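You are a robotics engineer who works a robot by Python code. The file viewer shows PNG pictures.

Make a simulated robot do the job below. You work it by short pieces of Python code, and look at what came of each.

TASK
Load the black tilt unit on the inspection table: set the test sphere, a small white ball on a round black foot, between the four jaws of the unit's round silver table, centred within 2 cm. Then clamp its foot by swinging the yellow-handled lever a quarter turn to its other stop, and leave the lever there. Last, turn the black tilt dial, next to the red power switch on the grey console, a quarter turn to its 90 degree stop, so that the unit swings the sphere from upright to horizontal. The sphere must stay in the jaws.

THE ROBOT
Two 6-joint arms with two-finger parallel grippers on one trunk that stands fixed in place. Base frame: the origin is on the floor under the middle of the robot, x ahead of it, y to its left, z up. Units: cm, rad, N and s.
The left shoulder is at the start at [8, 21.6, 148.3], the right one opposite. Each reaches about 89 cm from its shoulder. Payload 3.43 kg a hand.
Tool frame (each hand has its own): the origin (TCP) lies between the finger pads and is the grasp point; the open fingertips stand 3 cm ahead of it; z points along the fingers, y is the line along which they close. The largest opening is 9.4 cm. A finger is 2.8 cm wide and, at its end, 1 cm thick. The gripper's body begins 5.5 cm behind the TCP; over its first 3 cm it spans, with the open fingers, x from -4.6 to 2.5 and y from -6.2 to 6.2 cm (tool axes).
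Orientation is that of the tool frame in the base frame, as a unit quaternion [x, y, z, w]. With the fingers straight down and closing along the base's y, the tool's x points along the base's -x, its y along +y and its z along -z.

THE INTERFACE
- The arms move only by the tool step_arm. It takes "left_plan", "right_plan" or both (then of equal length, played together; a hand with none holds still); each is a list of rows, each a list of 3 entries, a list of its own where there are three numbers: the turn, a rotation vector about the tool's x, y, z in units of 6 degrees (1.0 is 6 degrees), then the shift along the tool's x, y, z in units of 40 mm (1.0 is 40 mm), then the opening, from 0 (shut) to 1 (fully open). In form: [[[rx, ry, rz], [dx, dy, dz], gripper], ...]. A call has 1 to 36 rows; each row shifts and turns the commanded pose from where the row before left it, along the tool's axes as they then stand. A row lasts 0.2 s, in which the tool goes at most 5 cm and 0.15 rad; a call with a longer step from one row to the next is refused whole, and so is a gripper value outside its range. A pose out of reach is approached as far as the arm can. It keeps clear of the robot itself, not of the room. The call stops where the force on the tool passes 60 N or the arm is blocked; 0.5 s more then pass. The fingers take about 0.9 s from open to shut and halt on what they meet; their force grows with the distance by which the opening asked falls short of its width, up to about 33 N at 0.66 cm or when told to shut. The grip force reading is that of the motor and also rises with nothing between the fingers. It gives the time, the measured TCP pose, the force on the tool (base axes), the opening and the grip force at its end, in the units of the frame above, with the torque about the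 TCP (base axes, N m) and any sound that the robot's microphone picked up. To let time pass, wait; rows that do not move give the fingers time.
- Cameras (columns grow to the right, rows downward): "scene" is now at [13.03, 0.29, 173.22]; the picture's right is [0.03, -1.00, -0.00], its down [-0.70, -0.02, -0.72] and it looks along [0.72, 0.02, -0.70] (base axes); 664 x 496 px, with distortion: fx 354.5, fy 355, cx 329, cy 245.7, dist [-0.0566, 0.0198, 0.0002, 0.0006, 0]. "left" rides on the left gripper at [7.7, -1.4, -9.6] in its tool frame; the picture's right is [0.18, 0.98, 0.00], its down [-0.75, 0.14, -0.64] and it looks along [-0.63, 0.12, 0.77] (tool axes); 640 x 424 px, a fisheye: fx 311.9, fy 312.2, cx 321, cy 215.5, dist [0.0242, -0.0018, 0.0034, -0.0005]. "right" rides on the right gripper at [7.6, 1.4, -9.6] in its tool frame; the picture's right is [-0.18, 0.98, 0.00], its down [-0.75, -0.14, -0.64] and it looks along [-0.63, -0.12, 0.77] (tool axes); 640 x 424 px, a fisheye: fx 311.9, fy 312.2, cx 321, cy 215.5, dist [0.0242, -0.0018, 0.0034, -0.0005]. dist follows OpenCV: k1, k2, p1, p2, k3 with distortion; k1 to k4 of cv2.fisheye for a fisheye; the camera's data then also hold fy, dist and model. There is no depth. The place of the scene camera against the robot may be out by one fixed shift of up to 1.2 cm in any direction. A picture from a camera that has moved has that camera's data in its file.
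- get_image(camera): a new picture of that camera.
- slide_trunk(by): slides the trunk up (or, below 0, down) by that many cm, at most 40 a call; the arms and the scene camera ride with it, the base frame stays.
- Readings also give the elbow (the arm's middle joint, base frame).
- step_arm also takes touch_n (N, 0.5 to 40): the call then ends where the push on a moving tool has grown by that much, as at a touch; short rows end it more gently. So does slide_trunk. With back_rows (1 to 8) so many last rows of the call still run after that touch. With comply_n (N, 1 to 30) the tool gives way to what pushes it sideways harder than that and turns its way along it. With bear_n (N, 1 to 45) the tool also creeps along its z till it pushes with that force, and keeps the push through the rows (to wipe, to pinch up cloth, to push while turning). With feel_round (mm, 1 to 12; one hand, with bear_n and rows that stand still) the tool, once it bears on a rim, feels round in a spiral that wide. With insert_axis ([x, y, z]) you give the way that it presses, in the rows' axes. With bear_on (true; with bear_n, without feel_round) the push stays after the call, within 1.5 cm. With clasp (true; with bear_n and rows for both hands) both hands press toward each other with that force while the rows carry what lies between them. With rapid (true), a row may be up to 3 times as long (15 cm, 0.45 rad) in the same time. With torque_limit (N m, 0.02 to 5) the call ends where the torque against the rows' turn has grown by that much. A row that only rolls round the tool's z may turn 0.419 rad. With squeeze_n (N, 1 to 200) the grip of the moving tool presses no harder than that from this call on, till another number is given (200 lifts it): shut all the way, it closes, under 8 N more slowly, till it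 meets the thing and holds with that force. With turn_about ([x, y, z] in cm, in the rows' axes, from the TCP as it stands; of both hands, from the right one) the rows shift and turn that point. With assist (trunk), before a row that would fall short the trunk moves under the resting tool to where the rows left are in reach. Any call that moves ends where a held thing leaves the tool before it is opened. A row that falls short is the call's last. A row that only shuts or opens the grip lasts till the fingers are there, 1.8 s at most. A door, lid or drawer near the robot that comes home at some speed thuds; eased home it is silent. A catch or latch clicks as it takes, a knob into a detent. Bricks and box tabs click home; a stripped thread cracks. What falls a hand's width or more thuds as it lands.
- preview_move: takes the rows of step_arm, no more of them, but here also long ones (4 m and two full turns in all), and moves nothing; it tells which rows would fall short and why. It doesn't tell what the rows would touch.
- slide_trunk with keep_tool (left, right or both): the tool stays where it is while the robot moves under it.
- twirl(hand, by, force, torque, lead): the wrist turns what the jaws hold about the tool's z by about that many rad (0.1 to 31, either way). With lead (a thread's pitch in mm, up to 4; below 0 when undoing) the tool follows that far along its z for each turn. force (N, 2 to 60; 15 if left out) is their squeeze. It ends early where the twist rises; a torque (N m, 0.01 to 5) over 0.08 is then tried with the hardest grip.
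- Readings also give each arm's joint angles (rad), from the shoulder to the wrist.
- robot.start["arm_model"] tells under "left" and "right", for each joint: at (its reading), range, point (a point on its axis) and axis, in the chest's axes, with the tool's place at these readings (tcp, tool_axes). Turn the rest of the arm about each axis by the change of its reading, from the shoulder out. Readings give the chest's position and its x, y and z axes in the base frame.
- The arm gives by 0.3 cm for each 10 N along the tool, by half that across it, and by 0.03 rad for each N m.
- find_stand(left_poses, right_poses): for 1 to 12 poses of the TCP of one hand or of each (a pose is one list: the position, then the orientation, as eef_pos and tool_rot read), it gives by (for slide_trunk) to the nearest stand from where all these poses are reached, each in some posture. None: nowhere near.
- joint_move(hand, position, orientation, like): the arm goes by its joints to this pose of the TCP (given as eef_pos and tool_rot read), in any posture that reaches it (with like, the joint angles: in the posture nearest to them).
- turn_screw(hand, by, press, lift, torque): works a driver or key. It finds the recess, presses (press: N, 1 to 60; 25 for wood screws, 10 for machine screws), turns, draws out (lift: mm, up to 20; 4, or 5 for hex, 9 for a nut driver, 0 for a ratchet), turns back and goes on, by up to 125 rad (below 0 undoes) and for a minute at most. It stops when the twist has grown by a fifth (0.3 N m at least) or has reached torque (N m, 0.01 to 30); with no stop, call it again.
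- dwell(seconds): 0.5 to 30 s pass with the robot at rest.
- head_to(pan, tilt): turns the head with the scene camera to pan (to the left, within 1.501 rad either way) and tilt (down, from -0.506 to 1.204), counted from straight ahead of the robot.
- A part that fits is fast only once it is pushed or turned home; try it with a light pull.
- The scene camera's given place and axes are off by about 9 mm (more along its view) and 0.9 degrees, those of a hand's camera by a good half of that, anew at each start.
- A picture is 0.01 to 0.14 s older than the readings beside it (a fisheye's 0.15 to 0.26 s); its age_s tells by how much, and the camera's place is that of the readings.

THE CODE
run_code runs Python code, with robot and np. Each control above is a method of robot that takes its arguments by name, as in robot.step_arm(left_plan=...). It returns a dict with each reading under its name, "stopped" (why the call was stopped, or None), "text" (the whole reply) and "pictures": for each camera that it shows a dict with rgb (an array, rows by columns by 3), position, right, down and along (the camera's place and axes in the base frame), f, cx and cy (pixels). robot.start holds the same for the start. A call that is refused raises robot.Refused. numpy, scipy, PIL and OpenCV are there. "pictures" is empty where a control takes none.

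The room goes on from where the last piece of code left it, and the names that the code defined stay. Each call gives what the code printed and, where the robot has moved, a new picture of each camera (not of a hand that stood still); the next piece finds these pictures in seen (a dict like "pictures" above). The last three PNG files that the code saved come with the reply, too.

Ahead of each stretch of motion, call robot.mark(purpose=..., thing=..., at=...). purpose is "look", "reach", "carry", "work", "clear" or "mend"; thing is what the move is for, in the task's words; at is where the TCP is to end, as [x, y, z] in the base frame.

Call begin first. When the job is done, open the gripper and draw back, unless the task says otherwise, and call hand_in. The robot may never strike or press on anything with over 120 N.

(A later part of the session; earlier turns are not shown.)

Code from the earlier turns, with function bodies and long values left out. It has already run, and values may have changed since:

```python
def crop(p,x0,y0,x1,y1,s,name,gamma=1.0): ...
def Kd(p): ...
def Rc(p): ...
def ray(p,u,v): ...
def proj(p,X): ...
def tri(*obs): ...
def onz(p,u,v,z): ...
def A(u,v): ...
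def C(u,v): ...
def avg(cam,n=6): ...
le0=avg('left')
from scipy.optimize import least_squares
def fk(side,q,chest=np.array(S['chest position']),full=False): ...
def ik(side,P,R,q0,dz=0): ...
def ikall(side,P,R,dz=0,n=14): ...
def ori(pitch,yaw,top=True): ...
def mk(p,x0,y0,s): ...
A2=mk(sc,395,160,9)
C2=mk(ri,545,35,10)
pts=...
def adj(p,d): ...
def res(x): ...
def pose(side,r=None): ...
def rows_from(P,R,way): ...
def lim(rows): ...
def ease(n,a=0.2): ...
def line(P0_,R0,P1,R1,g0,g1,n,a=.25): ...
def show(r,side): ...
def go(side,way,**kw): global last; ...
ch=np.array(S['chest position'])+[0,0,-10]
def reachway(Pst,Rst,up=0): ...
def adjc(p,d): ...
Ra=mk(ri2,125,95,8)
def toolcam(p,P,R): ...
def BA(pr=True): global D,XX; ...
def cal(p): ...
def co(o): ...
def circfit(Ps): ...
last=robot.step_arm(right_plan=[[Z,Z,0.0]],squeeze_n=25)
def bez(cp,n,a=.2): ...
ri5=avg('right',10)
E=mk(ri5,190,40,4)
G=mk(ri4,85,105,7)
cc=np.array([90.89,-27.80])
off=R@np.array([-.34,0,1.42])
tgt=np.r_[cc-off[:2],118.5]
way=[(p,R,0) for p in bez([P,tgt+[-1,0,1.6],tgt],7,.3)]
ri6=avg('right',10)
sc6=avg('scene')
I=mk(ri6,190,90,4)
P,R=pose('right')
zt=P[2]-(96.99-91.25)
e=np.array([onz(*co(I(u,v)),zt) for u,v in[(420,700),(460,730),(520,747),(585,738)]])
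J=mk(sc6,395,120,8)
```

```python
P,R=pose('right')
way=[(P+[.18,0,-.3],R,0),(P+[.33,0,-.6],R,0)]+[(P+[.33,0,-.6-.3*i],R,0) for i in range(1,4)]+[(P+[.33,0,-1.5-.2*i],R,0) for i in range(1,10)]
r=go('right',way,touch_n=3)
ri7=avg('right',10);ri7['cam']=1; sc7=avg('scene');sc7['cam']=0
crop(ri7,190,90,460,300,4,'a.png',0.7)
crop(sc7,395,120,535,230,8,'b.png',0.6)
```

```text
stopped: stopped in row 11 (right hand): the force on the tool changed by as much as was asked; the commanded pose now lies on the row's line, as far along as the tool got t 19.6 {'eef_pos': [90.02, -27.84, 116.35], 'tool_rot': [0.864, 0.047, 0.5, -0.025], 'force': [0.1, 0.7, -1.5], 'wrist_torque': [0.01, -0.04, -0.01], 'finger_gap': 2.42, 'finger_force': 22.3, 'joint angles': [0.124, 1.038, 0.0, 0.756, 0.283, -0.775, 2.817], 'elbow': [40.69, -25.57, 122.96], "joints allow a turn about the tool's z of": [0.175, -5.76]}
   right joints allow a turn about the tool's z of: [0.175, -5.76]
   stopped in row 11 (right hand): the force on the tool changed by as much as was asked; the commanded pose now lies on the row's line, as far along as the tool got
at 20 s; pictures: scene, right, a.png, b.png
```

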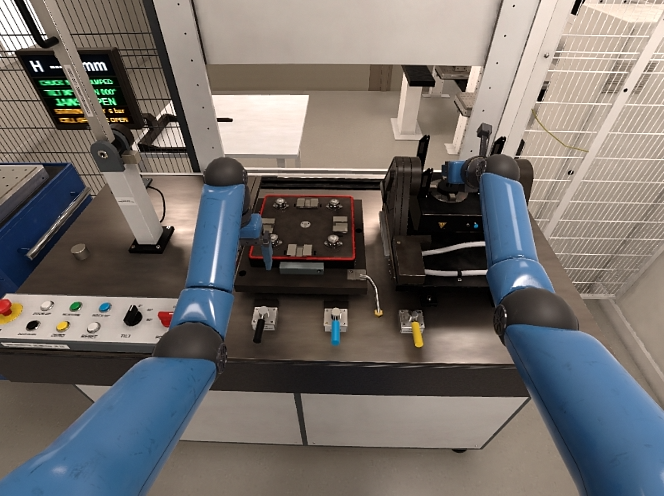

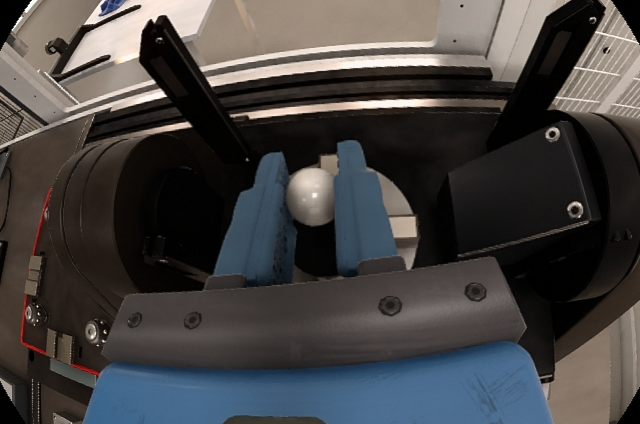

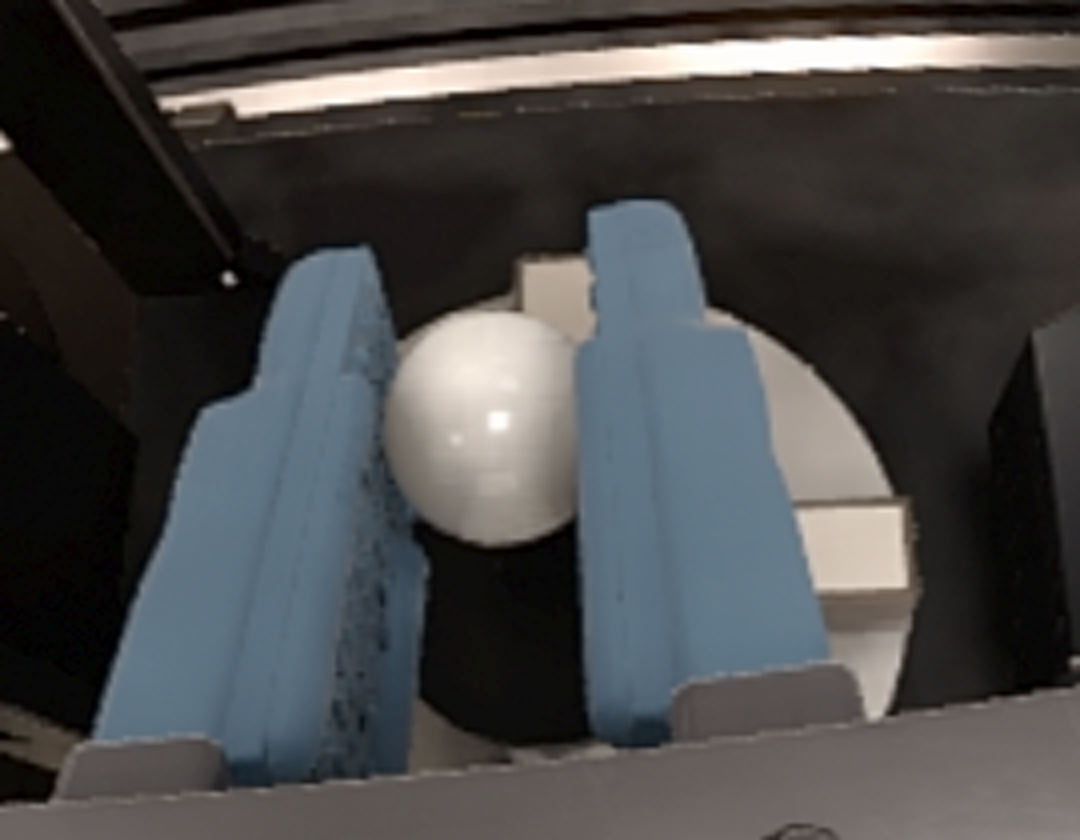

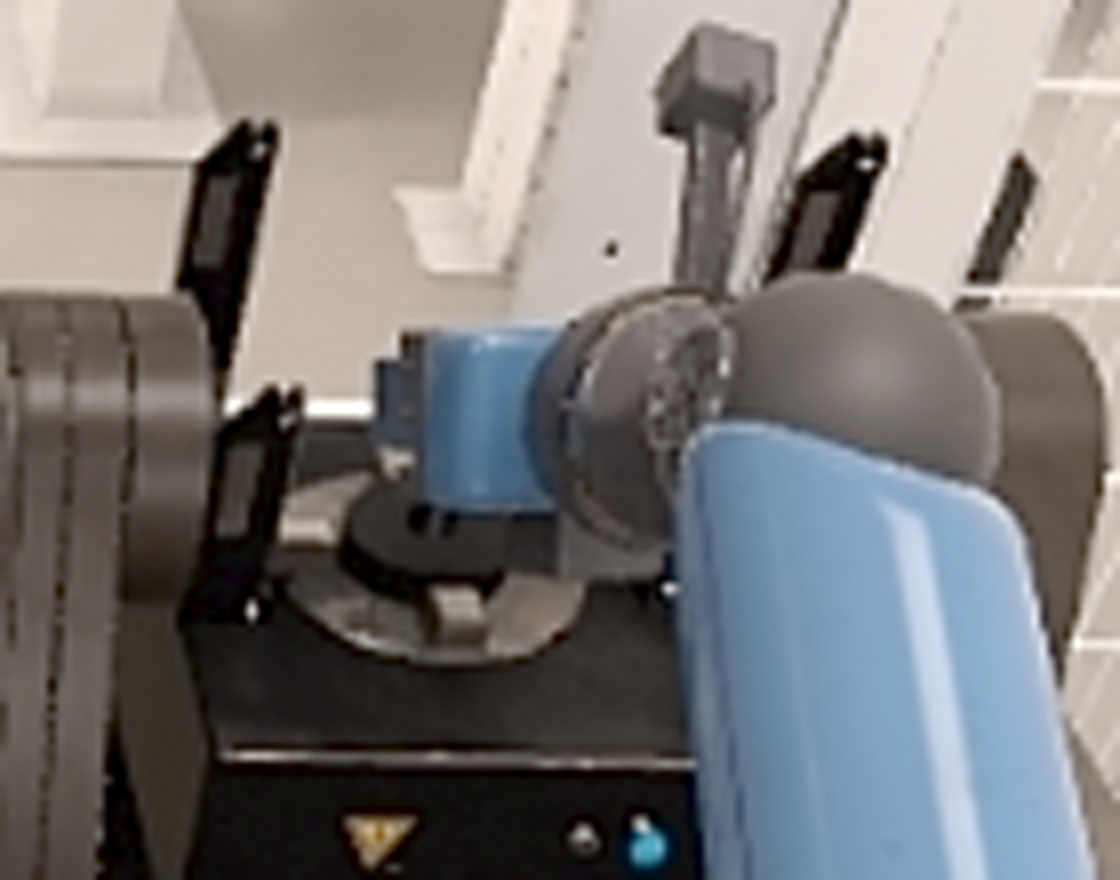

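```python
hub=np.array([62.55,-17.13,94.7]); print(XX['y_hub'],XX['y_end'])
print('handle start',tri(co(G(352,455)),co(Ra(340,412))))
o,r1=ray(*co(G(110,930)));_,r2=ray(*co(G(298,975)));print('dia',np.linalg.norm(np.array([55.2,-17.1,95.2])-o)*np.arccos(r1@r2))
zl=np.array([np.sin(np.radians(20)),0,-np.cos(np.radians(20))])
def lev(a,rad=6.4):
    a=np.radians(a); h=np.array([-np.cos(a),-np.sin(a),0]); c=np.r_[hub[:2],95.05]+rad*h
    hh=h+[0,0,.14]; y=np.cross(zl,hh);y/=np.linalg.norm(y)
    return c-1.3*zl,np.array([np.cross(y,zl),y,zl]).T
q=np.array([0,0.3,0,1.6,0,-1.5,0])
for a in(-90,-45,0,45,90): print(a,lev(a)[0].round(1),ik('right',*lev(a),q,-10)[0].round(2))
Pl,Rl=lev(0); preL=Pl-5.5*zl
P,R=pose('right'); back=np.array([79,-28.3,121.5])
qa=ik('right',back,R,last['right_joint angles'],-10)[0]; qb=ik('right',preL,Rl,q,-10)[0]
def tolever(Ps): return [(p,fk('right',qa+(qb-qa)*t,ch)[1],.5) for p,t in zip(bez([Ps,[58,-21,119],preL],25,.12),ease(25,.12))]
w=tolever(back);qq=qa
for p,r_,g in w[::3]:
    qq,e=ik('right',p,r_,qq,-10);print(p.round(1),(p+r_@[7.6,1.4,-9.6]).round(1),qq.round(2),round(e,2))
print(lim(rows_from(back,R,w)))
print(robot.preview_move(right_plan=rows_from(P,R,[(back,R,.5)]+w+[(*lev(a),.2) for a in(0,30,60,90)]))['text'])
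```

```text
[ 62.73412897 -16.94793594  94.56793739] [ 54.0643295  -17.34078877  95.5649114 ]
handle start (array([ 59.72, -17.23,  94.97]), [0.07, 0.07])
dia 1.6688693657650346
-90 [ 62.1 -10.7  96.3] [-0.23  0.4   0.    1.57 -0.08 -1.63  1.83]
-45 [ 57.6 -12.6  96.3] [-0.21  0.28  0.    1.76 -0.07 -1.7   1.04]
0 [ 55.7 -17.1  96.3] [-0.11  0.21  0.    1.85 -0.04 -1.72  0.1 ]
45 [ 57.6 -21.7  96.3] [-0.    0.25  0.    1.8  -0.   -1.7  -0.85]
90 [ 62.1 -23.5  96.3] [ 0.04  0.37  0.    1.62  0.01 -1.64 -1.65]
[ 78.7 -28.2 121.5] [ 74.4 -29.9 132.9] [ 0.16  0.74  0.    1.54  0.24 -1.25  2.9 ] 0.0
[ 75.1 -26.9 120.9] [ 71.4 -26.1 132.6] [ 0.14  0.68  0.    1.67  0.22 -1.41  2.61] 0.0
[ 70.6 -25.3 119.7] [ 67.  -21.5 130.9] [ 0.12  0.62  0.    1.82  0.19 -1.59  2.23] 0.0
[ 66.3 -23.6 117.9] [ 61.9 -17.7 127.8] [ 0.09  0.55  0.    1.94  0.16 -1.73  1.84] 0.0
[ 62.4 -21.9 115.4] [ 56.4 -15.1 123.7] [ 0.05  0.48  0.    2.03  0.12 -1.84  1.45] 0.0
[ 59.  -20.4 112.1] [ 51.3 -13.8 119.1] [ 0.    0.4   0.    2.09  0.07 -1.91  1.06] 0.0
[ 56.3 -18.9 108.2] [ 47.  -13.8 114.4] [-0.05  0.32  0.    2.09  0.02 -1.92  0.67] 0.0
[ 54.5 -17.7 103.8] [ 44.2 -14.9 109.9] [-0.09  0.25  0.    2.05 -0.02 -1.91  0.29] 0.0
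[ 53.8 -17.1 101.4] [ 43.4 -15.7 107.9] [-0.12  0.23  0.    2.01 -0.04 -1.89  0.1 ] 0.0
(25, np.float64(0.142), np.float64(1.65))
every row is in reach
at 20 s; pictures: scene
```

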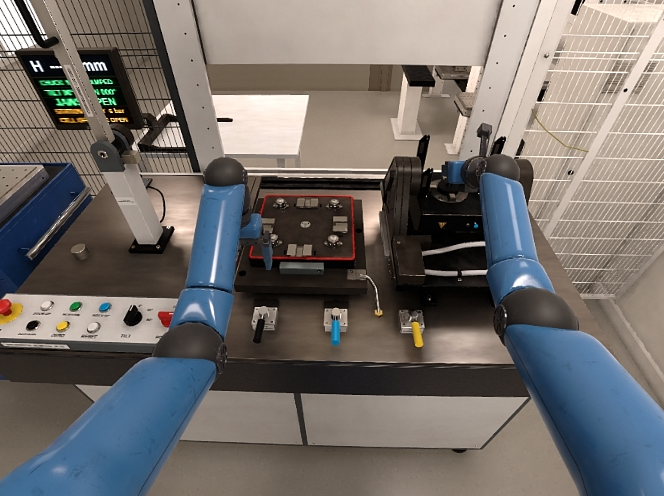

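```python
robot.mark(purpose='clear',thing='test sphere',at=back.tolist())
P,R=pose('right')
way=[(P,R,.5)]+[(p,R,.5) for p in bez([P,P+[-4,-.4,3.5],back],7,.25)]
r=go('right',way)
ri8=avg('right',10);ri8['cam']=1; sc8=avg('scene');sc8['cam']=0
crop(ri8,230,30,430,200,6,'a.png',0.7)
crop(sc8,395,120,535,230,8,'b.png',0.6)
```

```text
stopped: None t 22.2 {'eef_pos': [79.1, -28.21, 121.51], 'tool_rot': [0.864, 0.047, 0.5, -0.025], 'force': [0.0, -0.1, -0.6], 'wrist_torque': [0.01, -0.01, -0.03], 'finger_gap': 4.72, 'finger_force': 0.0, 'joint angles': [0.159, 0.747, 0.0, 1.52, 0.239, -1.241, 2.925], 'elbow': [35.21, -25.89, 114.14], "joints allow a turn about the tool's z of": [0.0, -5.934]}
   right joints allow a turn about the tool's z of: [0.0, -5.934]
at 22 s; pictures: scene, right, a.png, b.png
```

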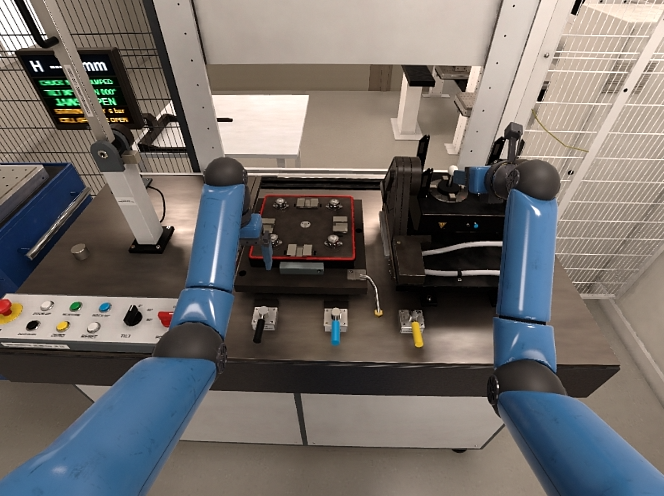

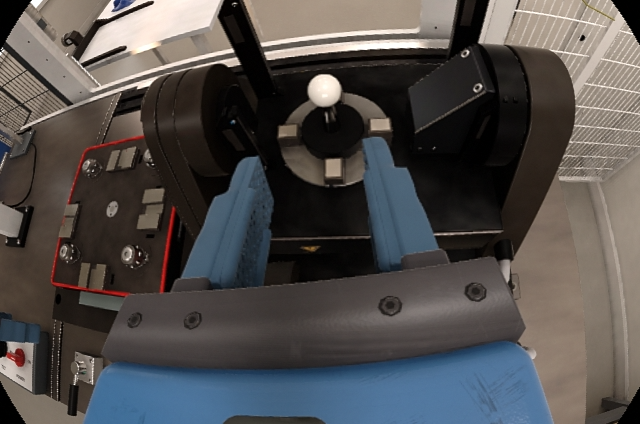

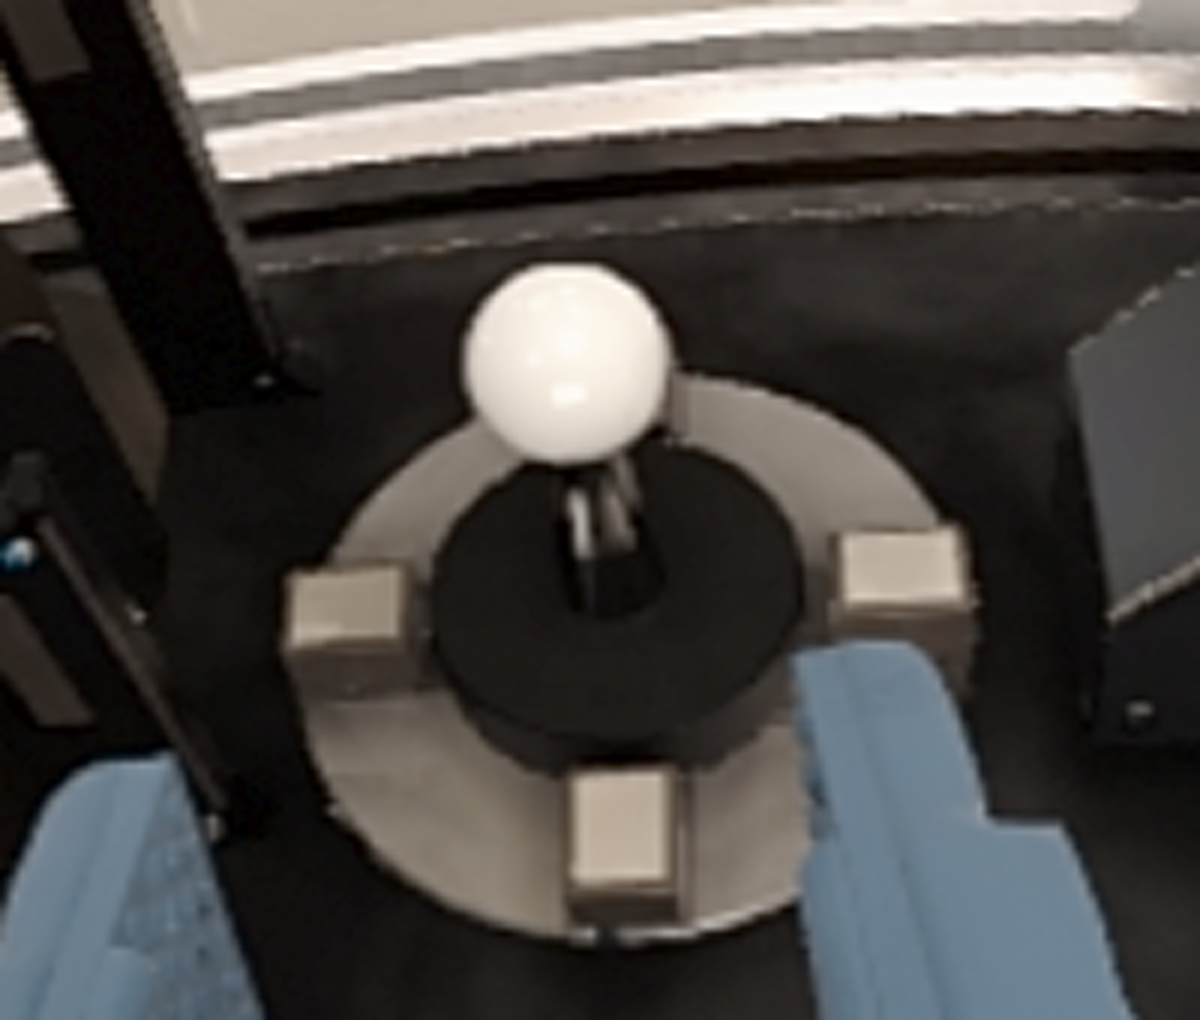

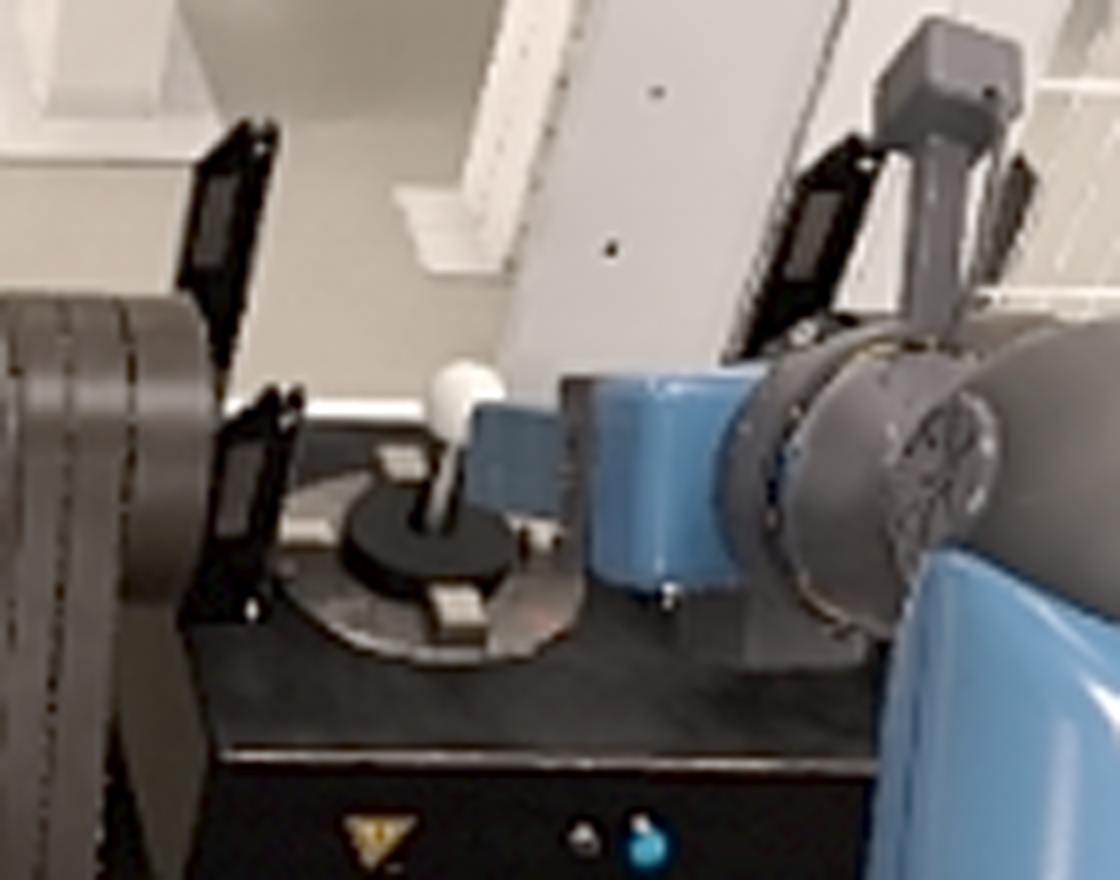

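```python
robot.mark(purpose='reach',thing='yellow-handled lever',at=Pl.tolist())
P,R=pose('right'); way=tolever(P); print(lim(rows_from(P,R,way)))
r=go('right',way); print(preL)
ri9=avg('right',10);ri9['cam']=1
crop(ri9,220,60,420,290,5,'a.png',0.8)
print([((proj(cal(ri9),X)[0]-[220,60]+.5)*5-.5).round() for X in(hub,[54.1,-17.15,95.35])])
```

```text
(25, np.float64(0.142), np.float64(1.66))
stopped: None t 28.2 {'eef_pos': [54.03, -17.04, 101.26], 'tool_rot': [0.001, 0.985, -0.001, 0.174], 'force': [-0.3, -0.2, 0.1], 'wrist_torque': [-0.02, -0.03, -0.03], 'finger_gap': 4.72, 'finger_force': 0.1, 'joint angles': [-0.117, 0.23, 0.0, 2.009, -0.042, -1.89, 0.099], 'elbow': [19.98, -20.09, 103.94], "joints allow a turn about the tool's z of": [2.793, -2.967]}
   right joints allow a turn about the tool's z of: [2.793, -2.967]
[ 53.82426303 -17.13       101.43990982]
[array([538., 664.]), array([417., 268.])]
at 28 s; pictures: scene, right, a.png
```

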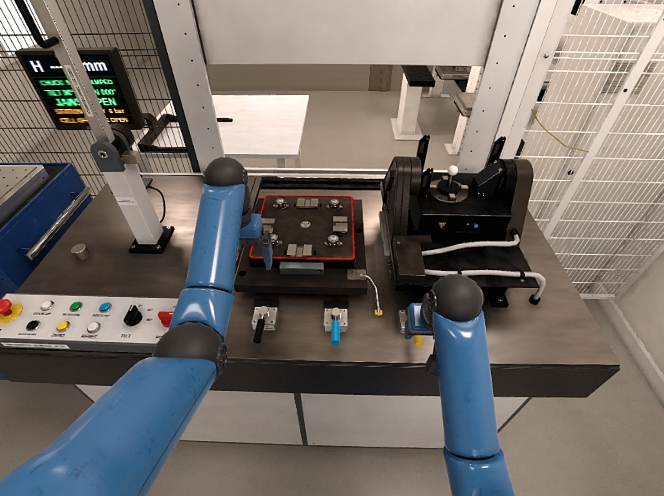

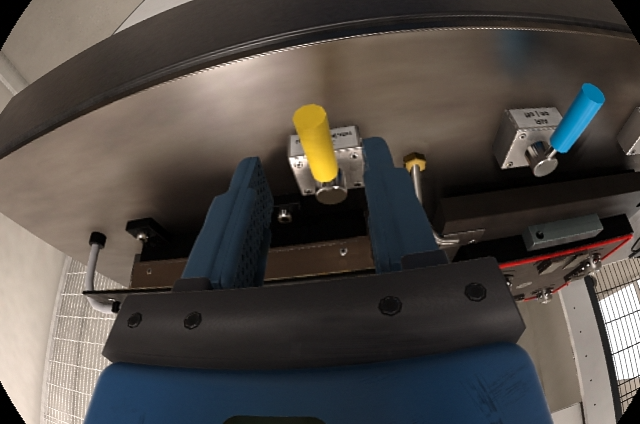

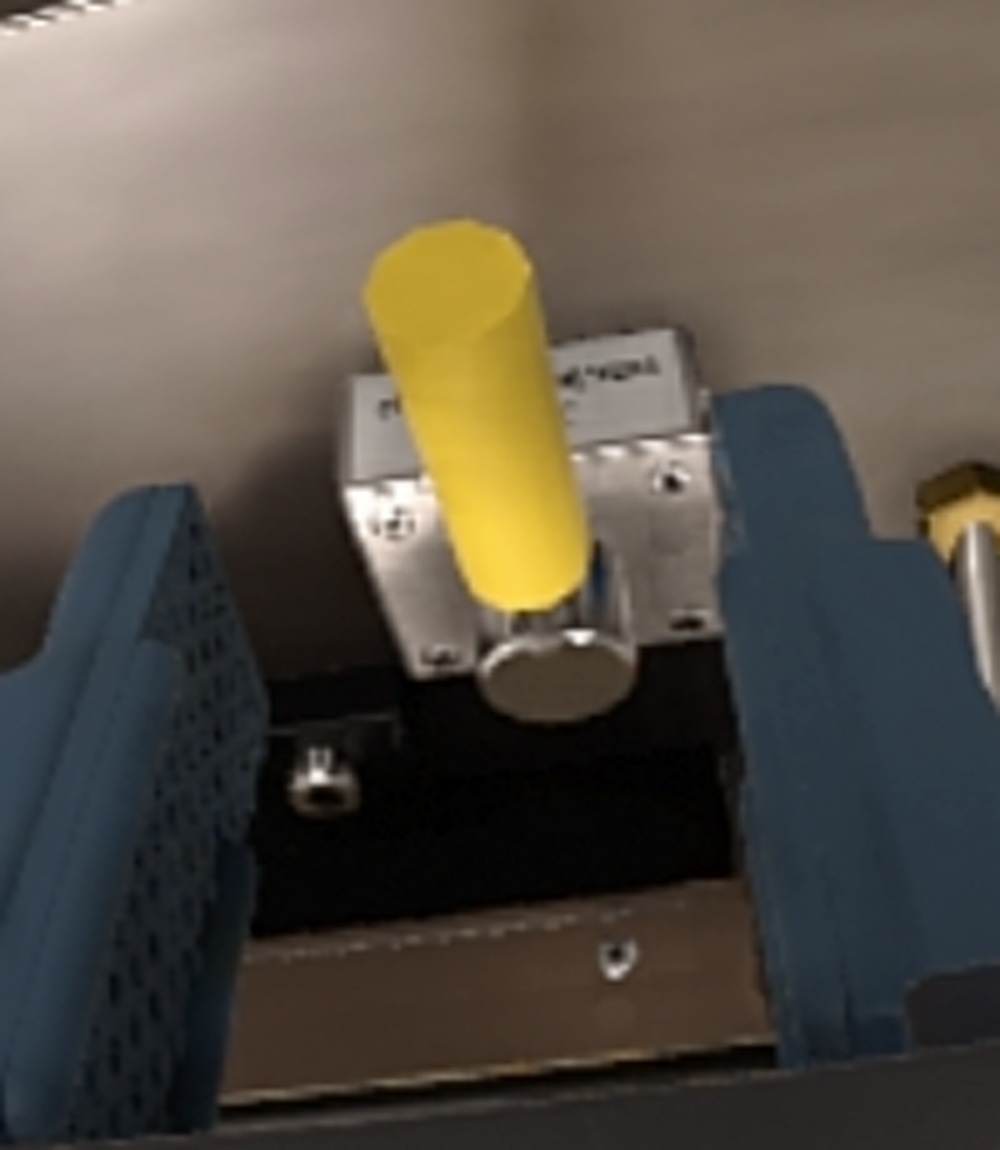

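```python
K9=mk(ri9,220,60,5)
for n,obs in dict(hub=[K9(557,677),G(432,203),Ra(408,190)],end=[K9(448,281),G(176,1056),Ra(183,940)],nr=[K9(393,523),G(665,434),Ra(627,408),C2(806,710)],fr=[K9(440,657),G(739,128),Ra(693,136),C2(749,929)]).items(): print(n,tri(*[co(o) for o in obs]))
print([onz(*co(K9(*uv)),92.85) for uv in[(393,523),(440,657),(671,480),(688,622)]])
crop(ri9,480,70,640,190,7,'a.png',0.8)
```

```text
hub (array([ 62.74, -16.95,  94.68]), [0.16, 0.14, 0.02])
end (array([ 54.24, -16.94,  95.26]), [0.16, 0.13, 0.04])
nr (array([ 60.91, -19.02,  92.77]), [0.15, 0.14, 0.04, 0.05])
fr (array([ 64.49, -19.04,  92.78]), [0.14, 0.12, 0.07, 0.06])
[array([ 61.02, -18.95,  92.85]), array([ 64.61, -18.98,  92.85]), array([ 61.02, -14.79,  92.85]), array([ 64.65, -14.8 ,  92.85])]
at 28 s; pictures: a.png
```

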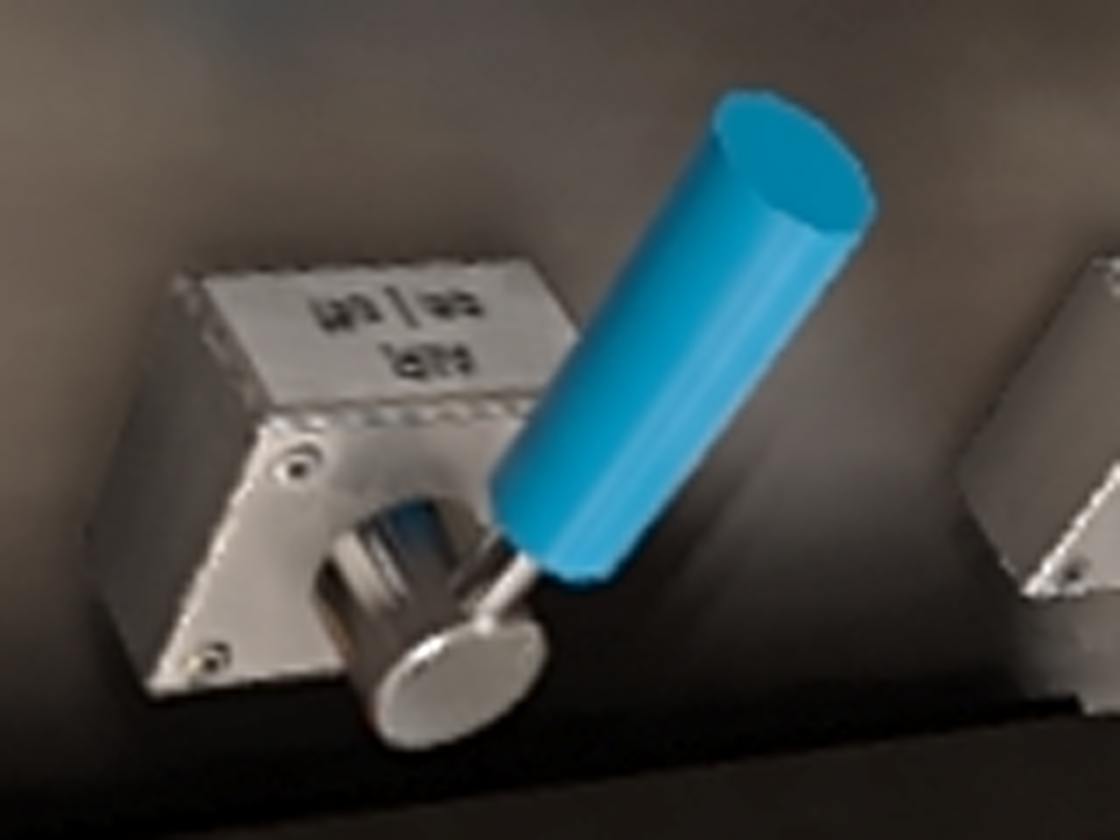

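```python
hub=np.array([62.8,-16.9,94.7])
def lev(a,rad=6.7):
    a=np.radians(a); h=np.array([-np.cos(a),-np.sin(a),0]); c=np.r_[hub[:2],95.05]+rad*h
    hh=h+[0,0,.1]; y=np.cross(zl,hh);y/=np.linalg.norm(y)
    return c-.7*zl,np.array([np.cross(y,zl),y,zl]).T
Pl,Rl=lev(0); P,R=pose('right'); gl=.24
robot.mark(purpose='reach',thing='yellow-handled lever',at=Pl.tolist())
r=go('right',line(P,R,Pl,Rl,.5,gl,6))
if r['stopped'] is None and np.linalg.norm(r['right_force'])<5:
    robot.mark(purpose='work',thing='yellow-handled lever',at=lev(92)[0].tolist())
    way=[(*lev(a),gl) for a in [2,5]+list(range(9,86,4))+[87,89,91,93,95,97,99]]
    r=go('right',way,touch_n=14)
    P,R=pose('right');c=P+.7*zl-hub;print('angle',np.degrees(np.arctan2(-c[1],-c[0])))
sc10=avg('scene');sc10['cam']=0;ri10=avg('right');ri10['cam']=1
crop(sc10,10,40,150,140,7,'a.png',0.9);crop(sc10,395,120,535,230,8,'b.png',0.6)
```

```text
stopped: None t 29.7 {'eef_pos': [55.79, -16.99, 95.87], 'tool_rot': [0.001, 0.985, -0.001, 0.172], 'force': [0.4, -0.3, 0.0], 'wrist_torque': [0.03, 0.0, -0.03], 'finger_gap': 2.4, 'finger_force': 0.1, 'joint angles': [-0.113, 0.209, 0.0, 1.845, -0.038, -1.709, 0.103], 'elbow': [19.07, -20.38, 103.55], "joints allow a turn about the tool's z of": [2.793, -2.967]}
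   right joints allow a turn about the tool's z of: [2.793, -2.967]
stopped: stopped in row 28 (right hand): the force on the tool changed by as much as was asked; the commanded pose now lies on the row's line, as far along as the tool got t 35.8 {'eef_pos': [62.41, -23.52, 95.62], 'tool_rot': [0.726, -0.666, 0.126, -0.115], 'force': [-6.2, -0.4, 0.1], 'wrist_torque': [0.03, 0.04, -0.11], 'finger_gap': 2.31, 'finger_force': 3.9, 'joint angles': [0.04, 0.38, 0.0, 1.587, 0.014, -1.627, -1.695], 'elbow': [24.82, -22.22, 105.82], "joints allow a turn about the tool's z of": [4.712, -1.222]}
   right joints allow a turn about the tool's z of: [4.712, -1.222]
   heard: click
   stopped in row 28 (right hand): the force on the tool changed by as much as was asked; the commanded pose now lies on the row's line, as far along as the tool got
angle 88.69691105046039
at 36 s; pictures: scene, right, a.png, b.png
```

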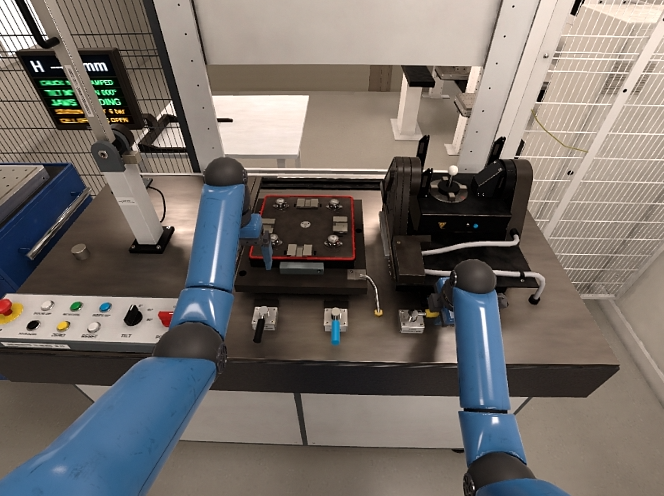

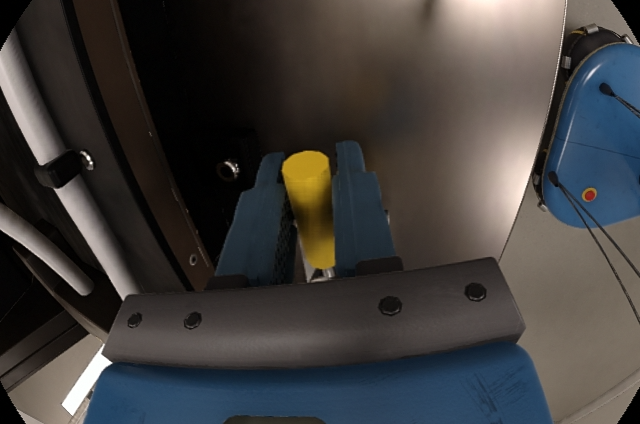

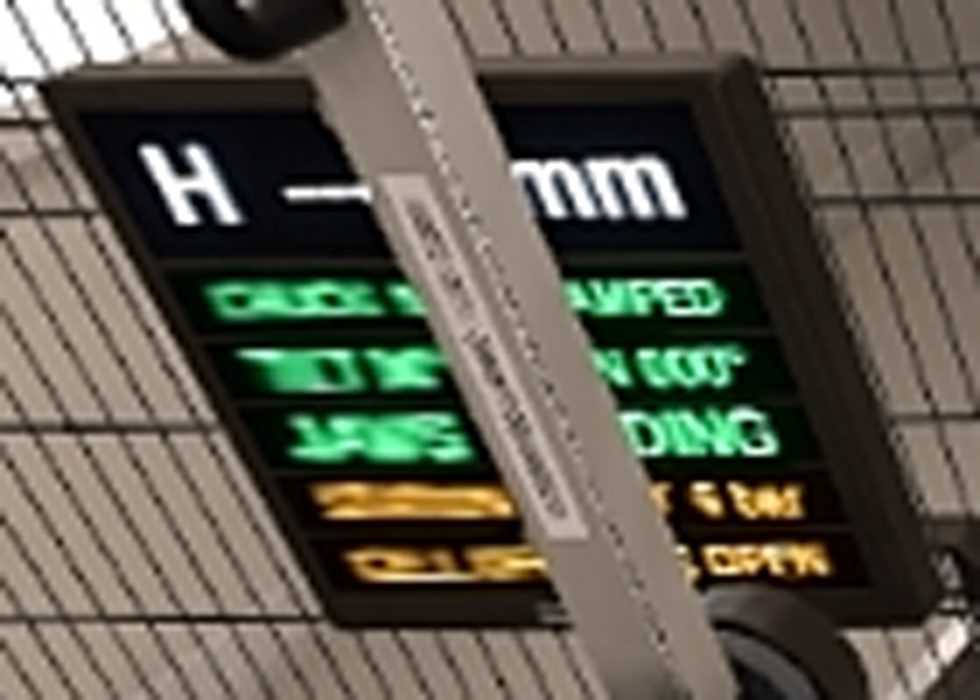

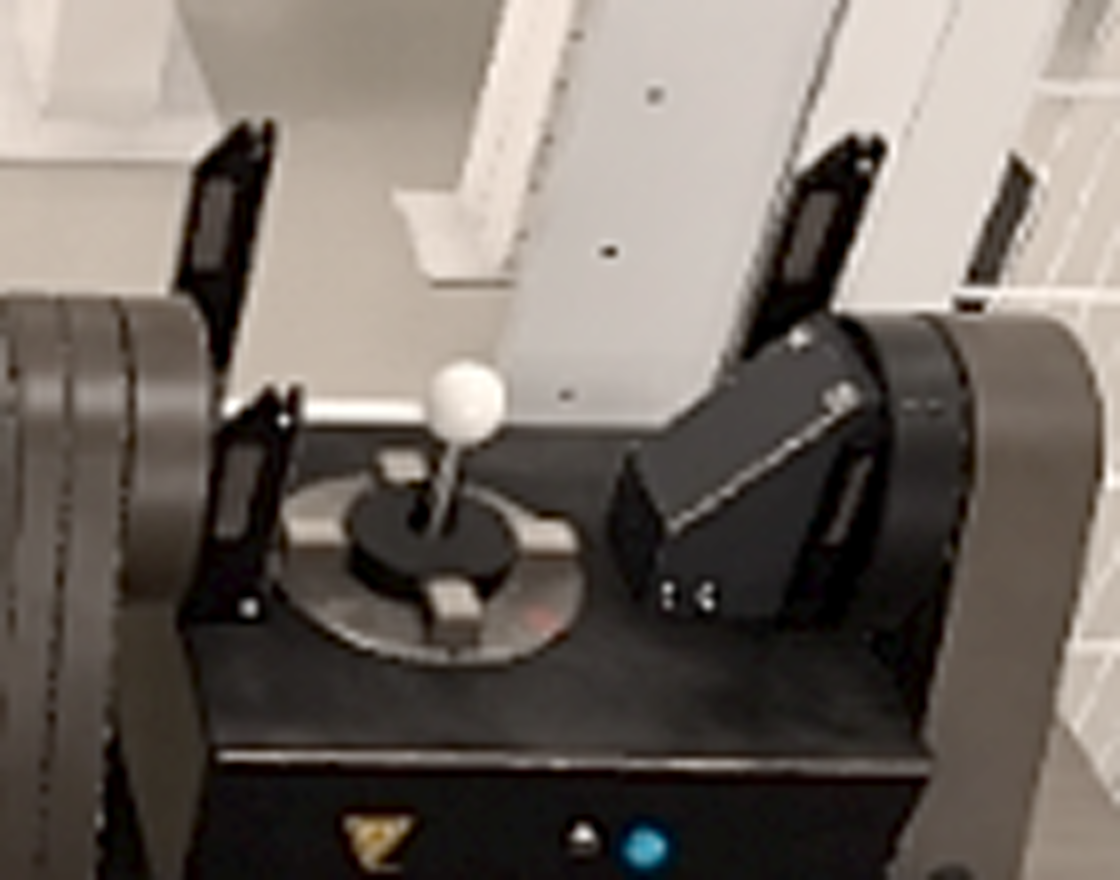

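```python
le10=avg('left',10);le10['cam']=2
crop(le10,480,10,640,170,7,'a.png',0.5);crop(le0,470,0,630,130,7,'b.png',0.5);crop(sc10,80,285,185,352,10,'c.png',0.5)
```

```text
at 36 s; pictures: a.png, b.png, c.png
```

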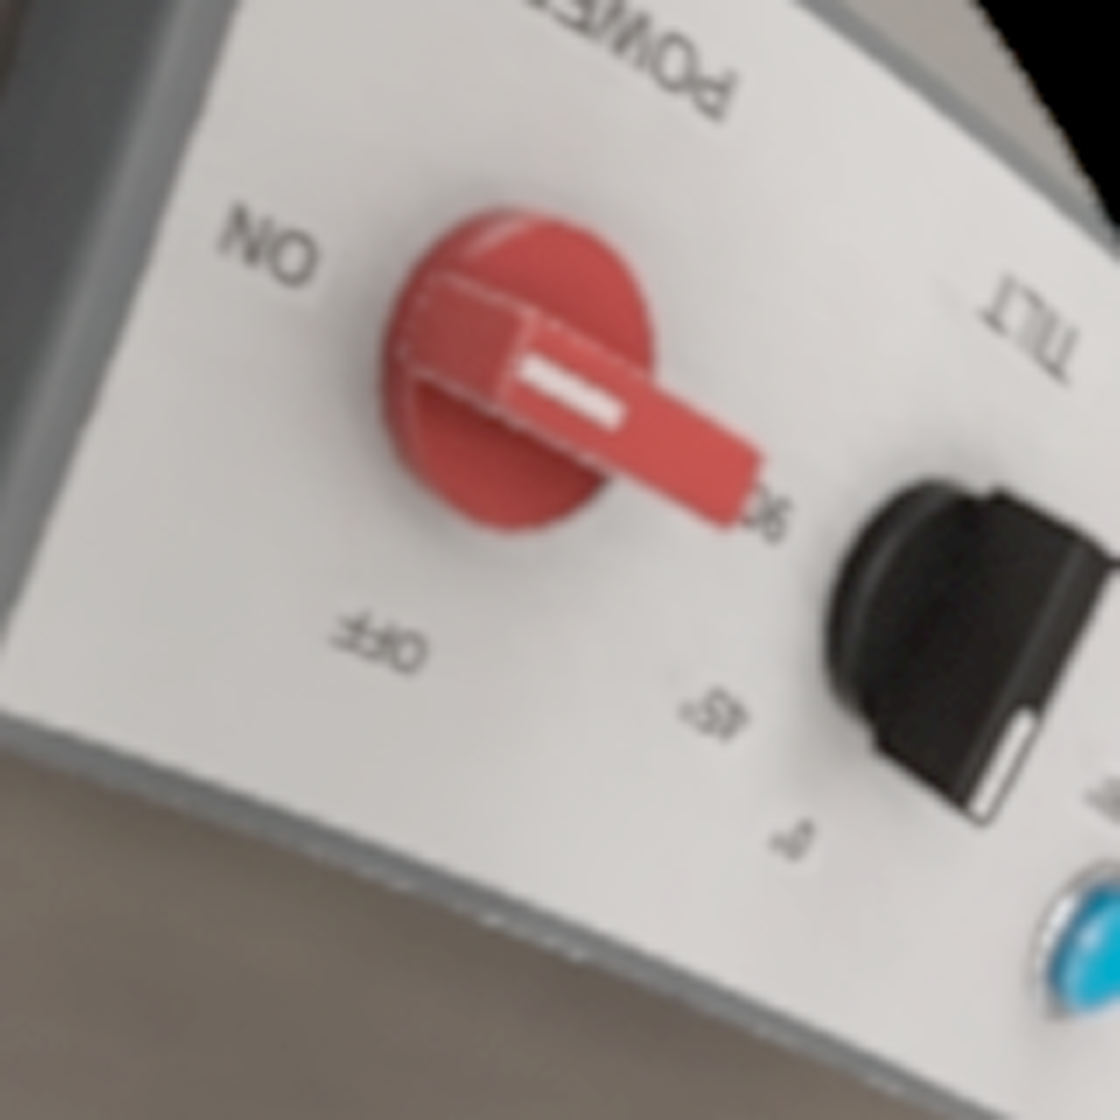

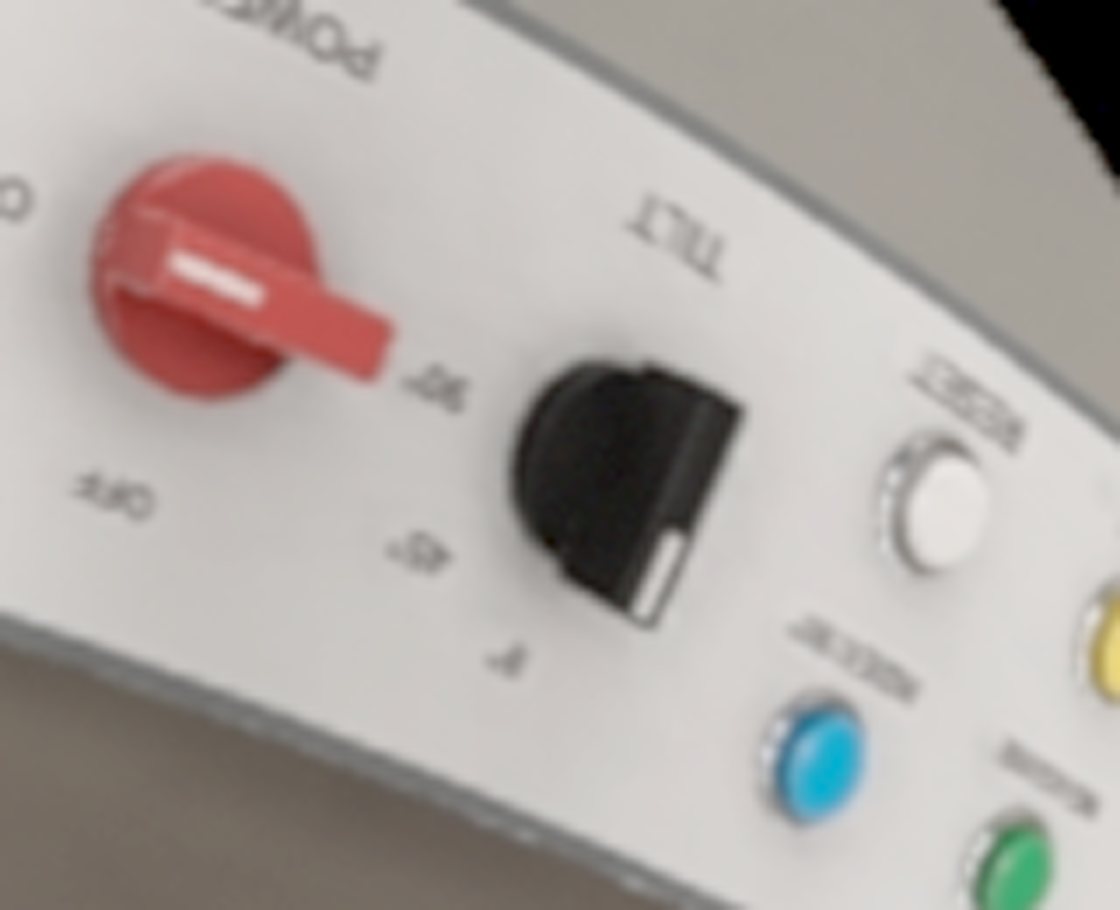

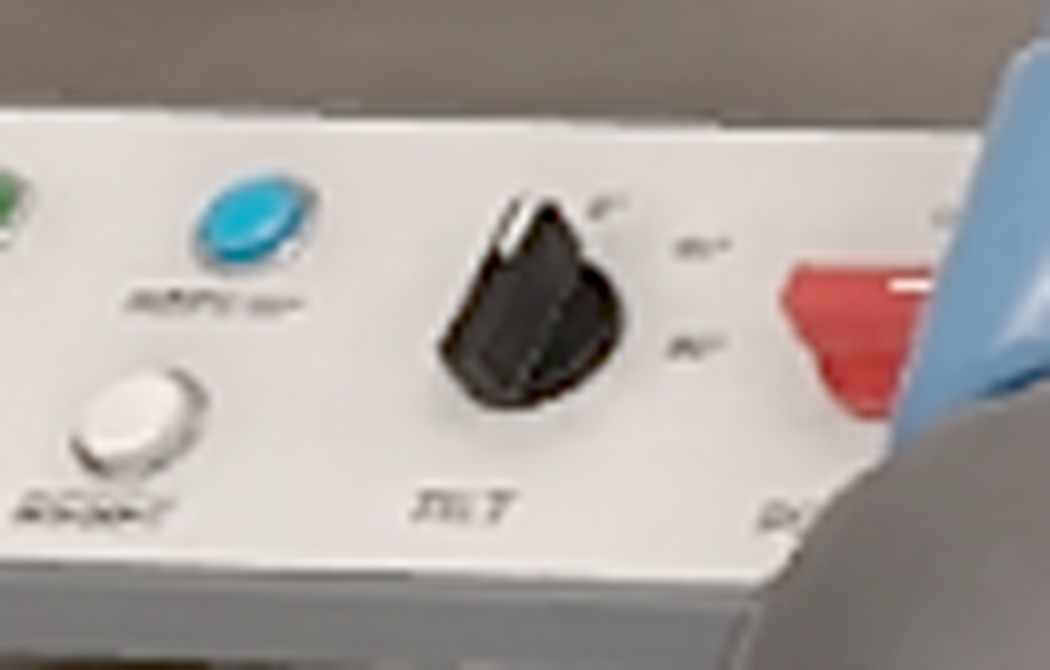

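```python
La=mk(le10,480,10,7);Lb=mk(le0,470,0,7);Sc=mk(sc10,80,285,10)
new={'t0':[La(795,840),Lb(507,662),Sc(606,208)],'t45':[La(715,713),Lb(420,553),Sc(702,247)],'tTILT':[La(1030,328),Lb(677,238),Sc(463,507)],
'mark in':[La(1026,712),Lb(674,532),Sc(505,255)],'mark out':[La(979,815),Lb(641,619),Sc(534,200)],'red mark':[La(622,417),Lb(262,296),Sc(890,285)],
'red end far':[La(728,531),Lb(375,383),Sc(797,265)],'red end near':[La(765,460),Lb(398,326),Sc(779,299)],'blade near':[La(1116,566),Lb(745,408),Sc(439,347)]}
pts.update(new);pts['index']+=[Sc(250,216)];pts['reset']+=[Sc(132,413)]
for k in('rfo','rno','flo','wc'):pts.pop(k)
pts['y_hub'].append(K9(557,677));pts['y_end'].append(K9(448,281));pts['v_nr'].append(K9(393,523));pts['v_fr'].append(K9(440,657));pts['v_fl'].append(K9(688,622))
BA(False)
for k in list(new)+['index','reset','y_hub']:print(k,XX[k].round(2))
```

```text
[[-0.028 -0.059  0.342  0.005 -0.004 -0.001]
 [ 0.257 -0.027 -0.078  0.002  0.004 -0.003]
 [-0.005 -0.001  0.01   0.    -0.002 -0.   ]] [0.04 0.01 0.08] 4.433774160378221 1.0171874352125287
t0 [63.57 49.08 92.95]
t45 [62.44 46.15 92.96]
tTILT [55.02 48.94 92.94]
mark in [59.98 48.85 95.86]
mark out [61.59 48.86 95.95]
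red mark [59.57 39.41 95.82]
red end far [60.09 41.9  95.73]
red end near [59.1  41.91 95.79]
blade near [57.47 49.37 95.76]
index [62.5  57.6  93.27]
reset [56.69 57.53 93.44]
y_hub [ 62.79 -16.94  94.69]
at 36 s; pictures: none, as the robot has not moved
```

```python
Rd=np.diag([-1.,1,-1]); dial=np.array([59.6,48.9,95.85])
PL,RL=pose('left'); preD=dial+[0,0,5.8]
wayL=[(p,Rd,1-.58*t) for p,t in zip(bez([PL,[62,46,105.5],preD],14,.25),np.minimum(1,ease(14,0)*1.2))]
pv=robot.preview_move(left_plan=rows_from(PL,RL,wayL))['text'];print(pv,lim(rows_from(PL,RL,wayL)))
P,R=pose('right'); up=P-12*zl+[-2,0,0]
robot.mark(purpose='clear',thing='yellow-handled lever',at=up.tolist())
r=go('right',[(P+[-.15,0,0],R,.34),(P+[-.15,0,0],R,.34)]+[(p,R,.34) for p in bez([P+[-.15,0,0],P-7*zl,up],7,.3)])
if r['stopped'] is None and 'every row' in pv:
    robot.mark(purpose='reach',thing='black tilt dial',at=[59.6,48.9,97.1])
    r=go('left',wayL)
    le11=avg('left',10);le11['cam']=2;sc11=avg('scene');sc11['cam']=0
    crop(le11,220,40,440,240,5,'a.png',0.5);crop(sc11,380,280,480,350,9,'b.png',0.7)
```

```text
left hand would fall short: row 3, 4, 6 (row 3: joint 5 at its end (1 is at the shoulder); short by 1.9 cm and 0.0 rad; another posture of the arm reaches the last pose; with assist the robot looks for a place from which the rows are in reach) (14, np.float64(0.002), np.float64(2.79))
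stopped: None t 38.2 {'eef_pos': [56.62, -23.35, 106.6], 'tool_rot': [0.726, -0.666, 0.127, -0.117], 'force': [-0.5, -0.6, 0.1], 'wrist_torque': [0.0, 0.0, 0.0], 'finger_gap': 3.2, 'finger_force': 0.0, 'joint angles': [0.045, 0.375, 0.0, 1.984, 0.017, -2.014, -1.691], 'elbow': [24.94, -22.52, 106.05], "joints allow a turn about the tool's z of": [0.0, 0.0]}
   right joints allow a turn about the tool's z of: [0.0, 0.0]
at 38 s; pictures: scene, right
```

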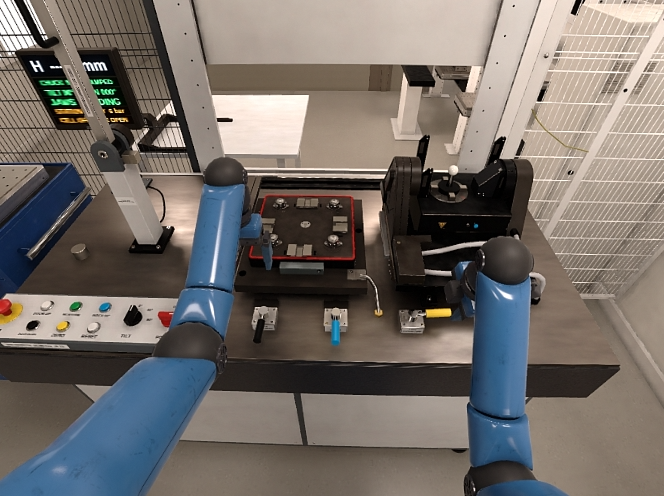

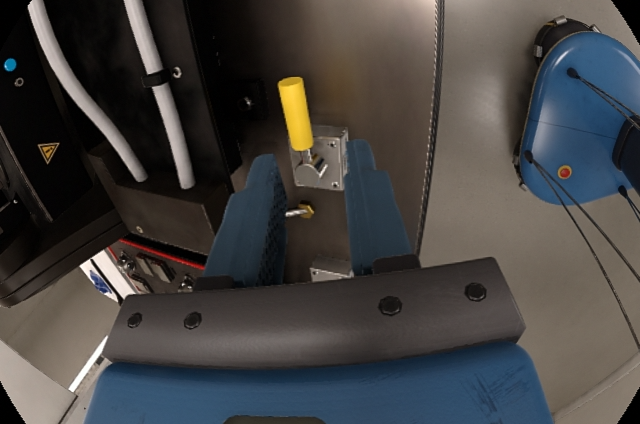

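```python
PL,RL=pose('left')
wayL=[(p,Rd,1-.58*t) for p,t in zip(bez([PL,[67,36,103.5],preD],14,.25),np.minimum(1,ease(14,0)*1.2))]
q=np.array(last['left_joint angles']);js=[]
for p,r_,g in wayL: q,e=ik('left',p,r_,q,-10);js.append(round(q[5],2))
print(js)
pv=robot.preview_move(left_plan=rows_from(PL,RL,wayL))['text'];print(pv)
if 'every row' in pv:
    robot.mark(purpose='reach',thing='black tilt dial',at=[59.6,48.9,97.1])
    r=go('left',wayL)
    le11=avg('left',10);le11['cam']=2;sc11=avg('scene');sc11['cam']=0
    crop(le11,220,20,440,240,5,'a.png',0.5);crop(sc11,380,280,480,350,9,'b.png',0.7)
```

```text
[np.float64(-2.0), np.float64(-2.0), np.float64(-1.99), np.float64(-1.99), np.float64(-1.98), np.float64(-1.97), np.float64(-1.97), np.float64(-1.96), np.float64(-1.95), np.float64(-1.95), np.float64(-1.94), np.float64(-1.94), np.float64(-1.93), np.float64(-1.93)]
every row is in reach
stopped: None t 41.3 {'eef_pos': [59.49, 48.77, 101.83], 'tool_rot': [0.001, 1.0, -0.001, -0.001], 'force': [0.1, 0.2, 0.2], 'wrist_torque': [-0.02, 0.01, -0.01], 'finger_gap': 3.91, 'finger_force': 0.1, 'joint angles': [0.487, 0.745, 0.0, 1.192, -0.002, -1.937, -0.489], 'elbow': [32.38, 34.05, 114.49], "joints allow a turn about the tool's z of": [2.443, -3.491]}
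   left joints allow a turn about the tool's z of: [2.443, -3.491]
at 41 s; pictures: scene, left, a.png, b.png
```

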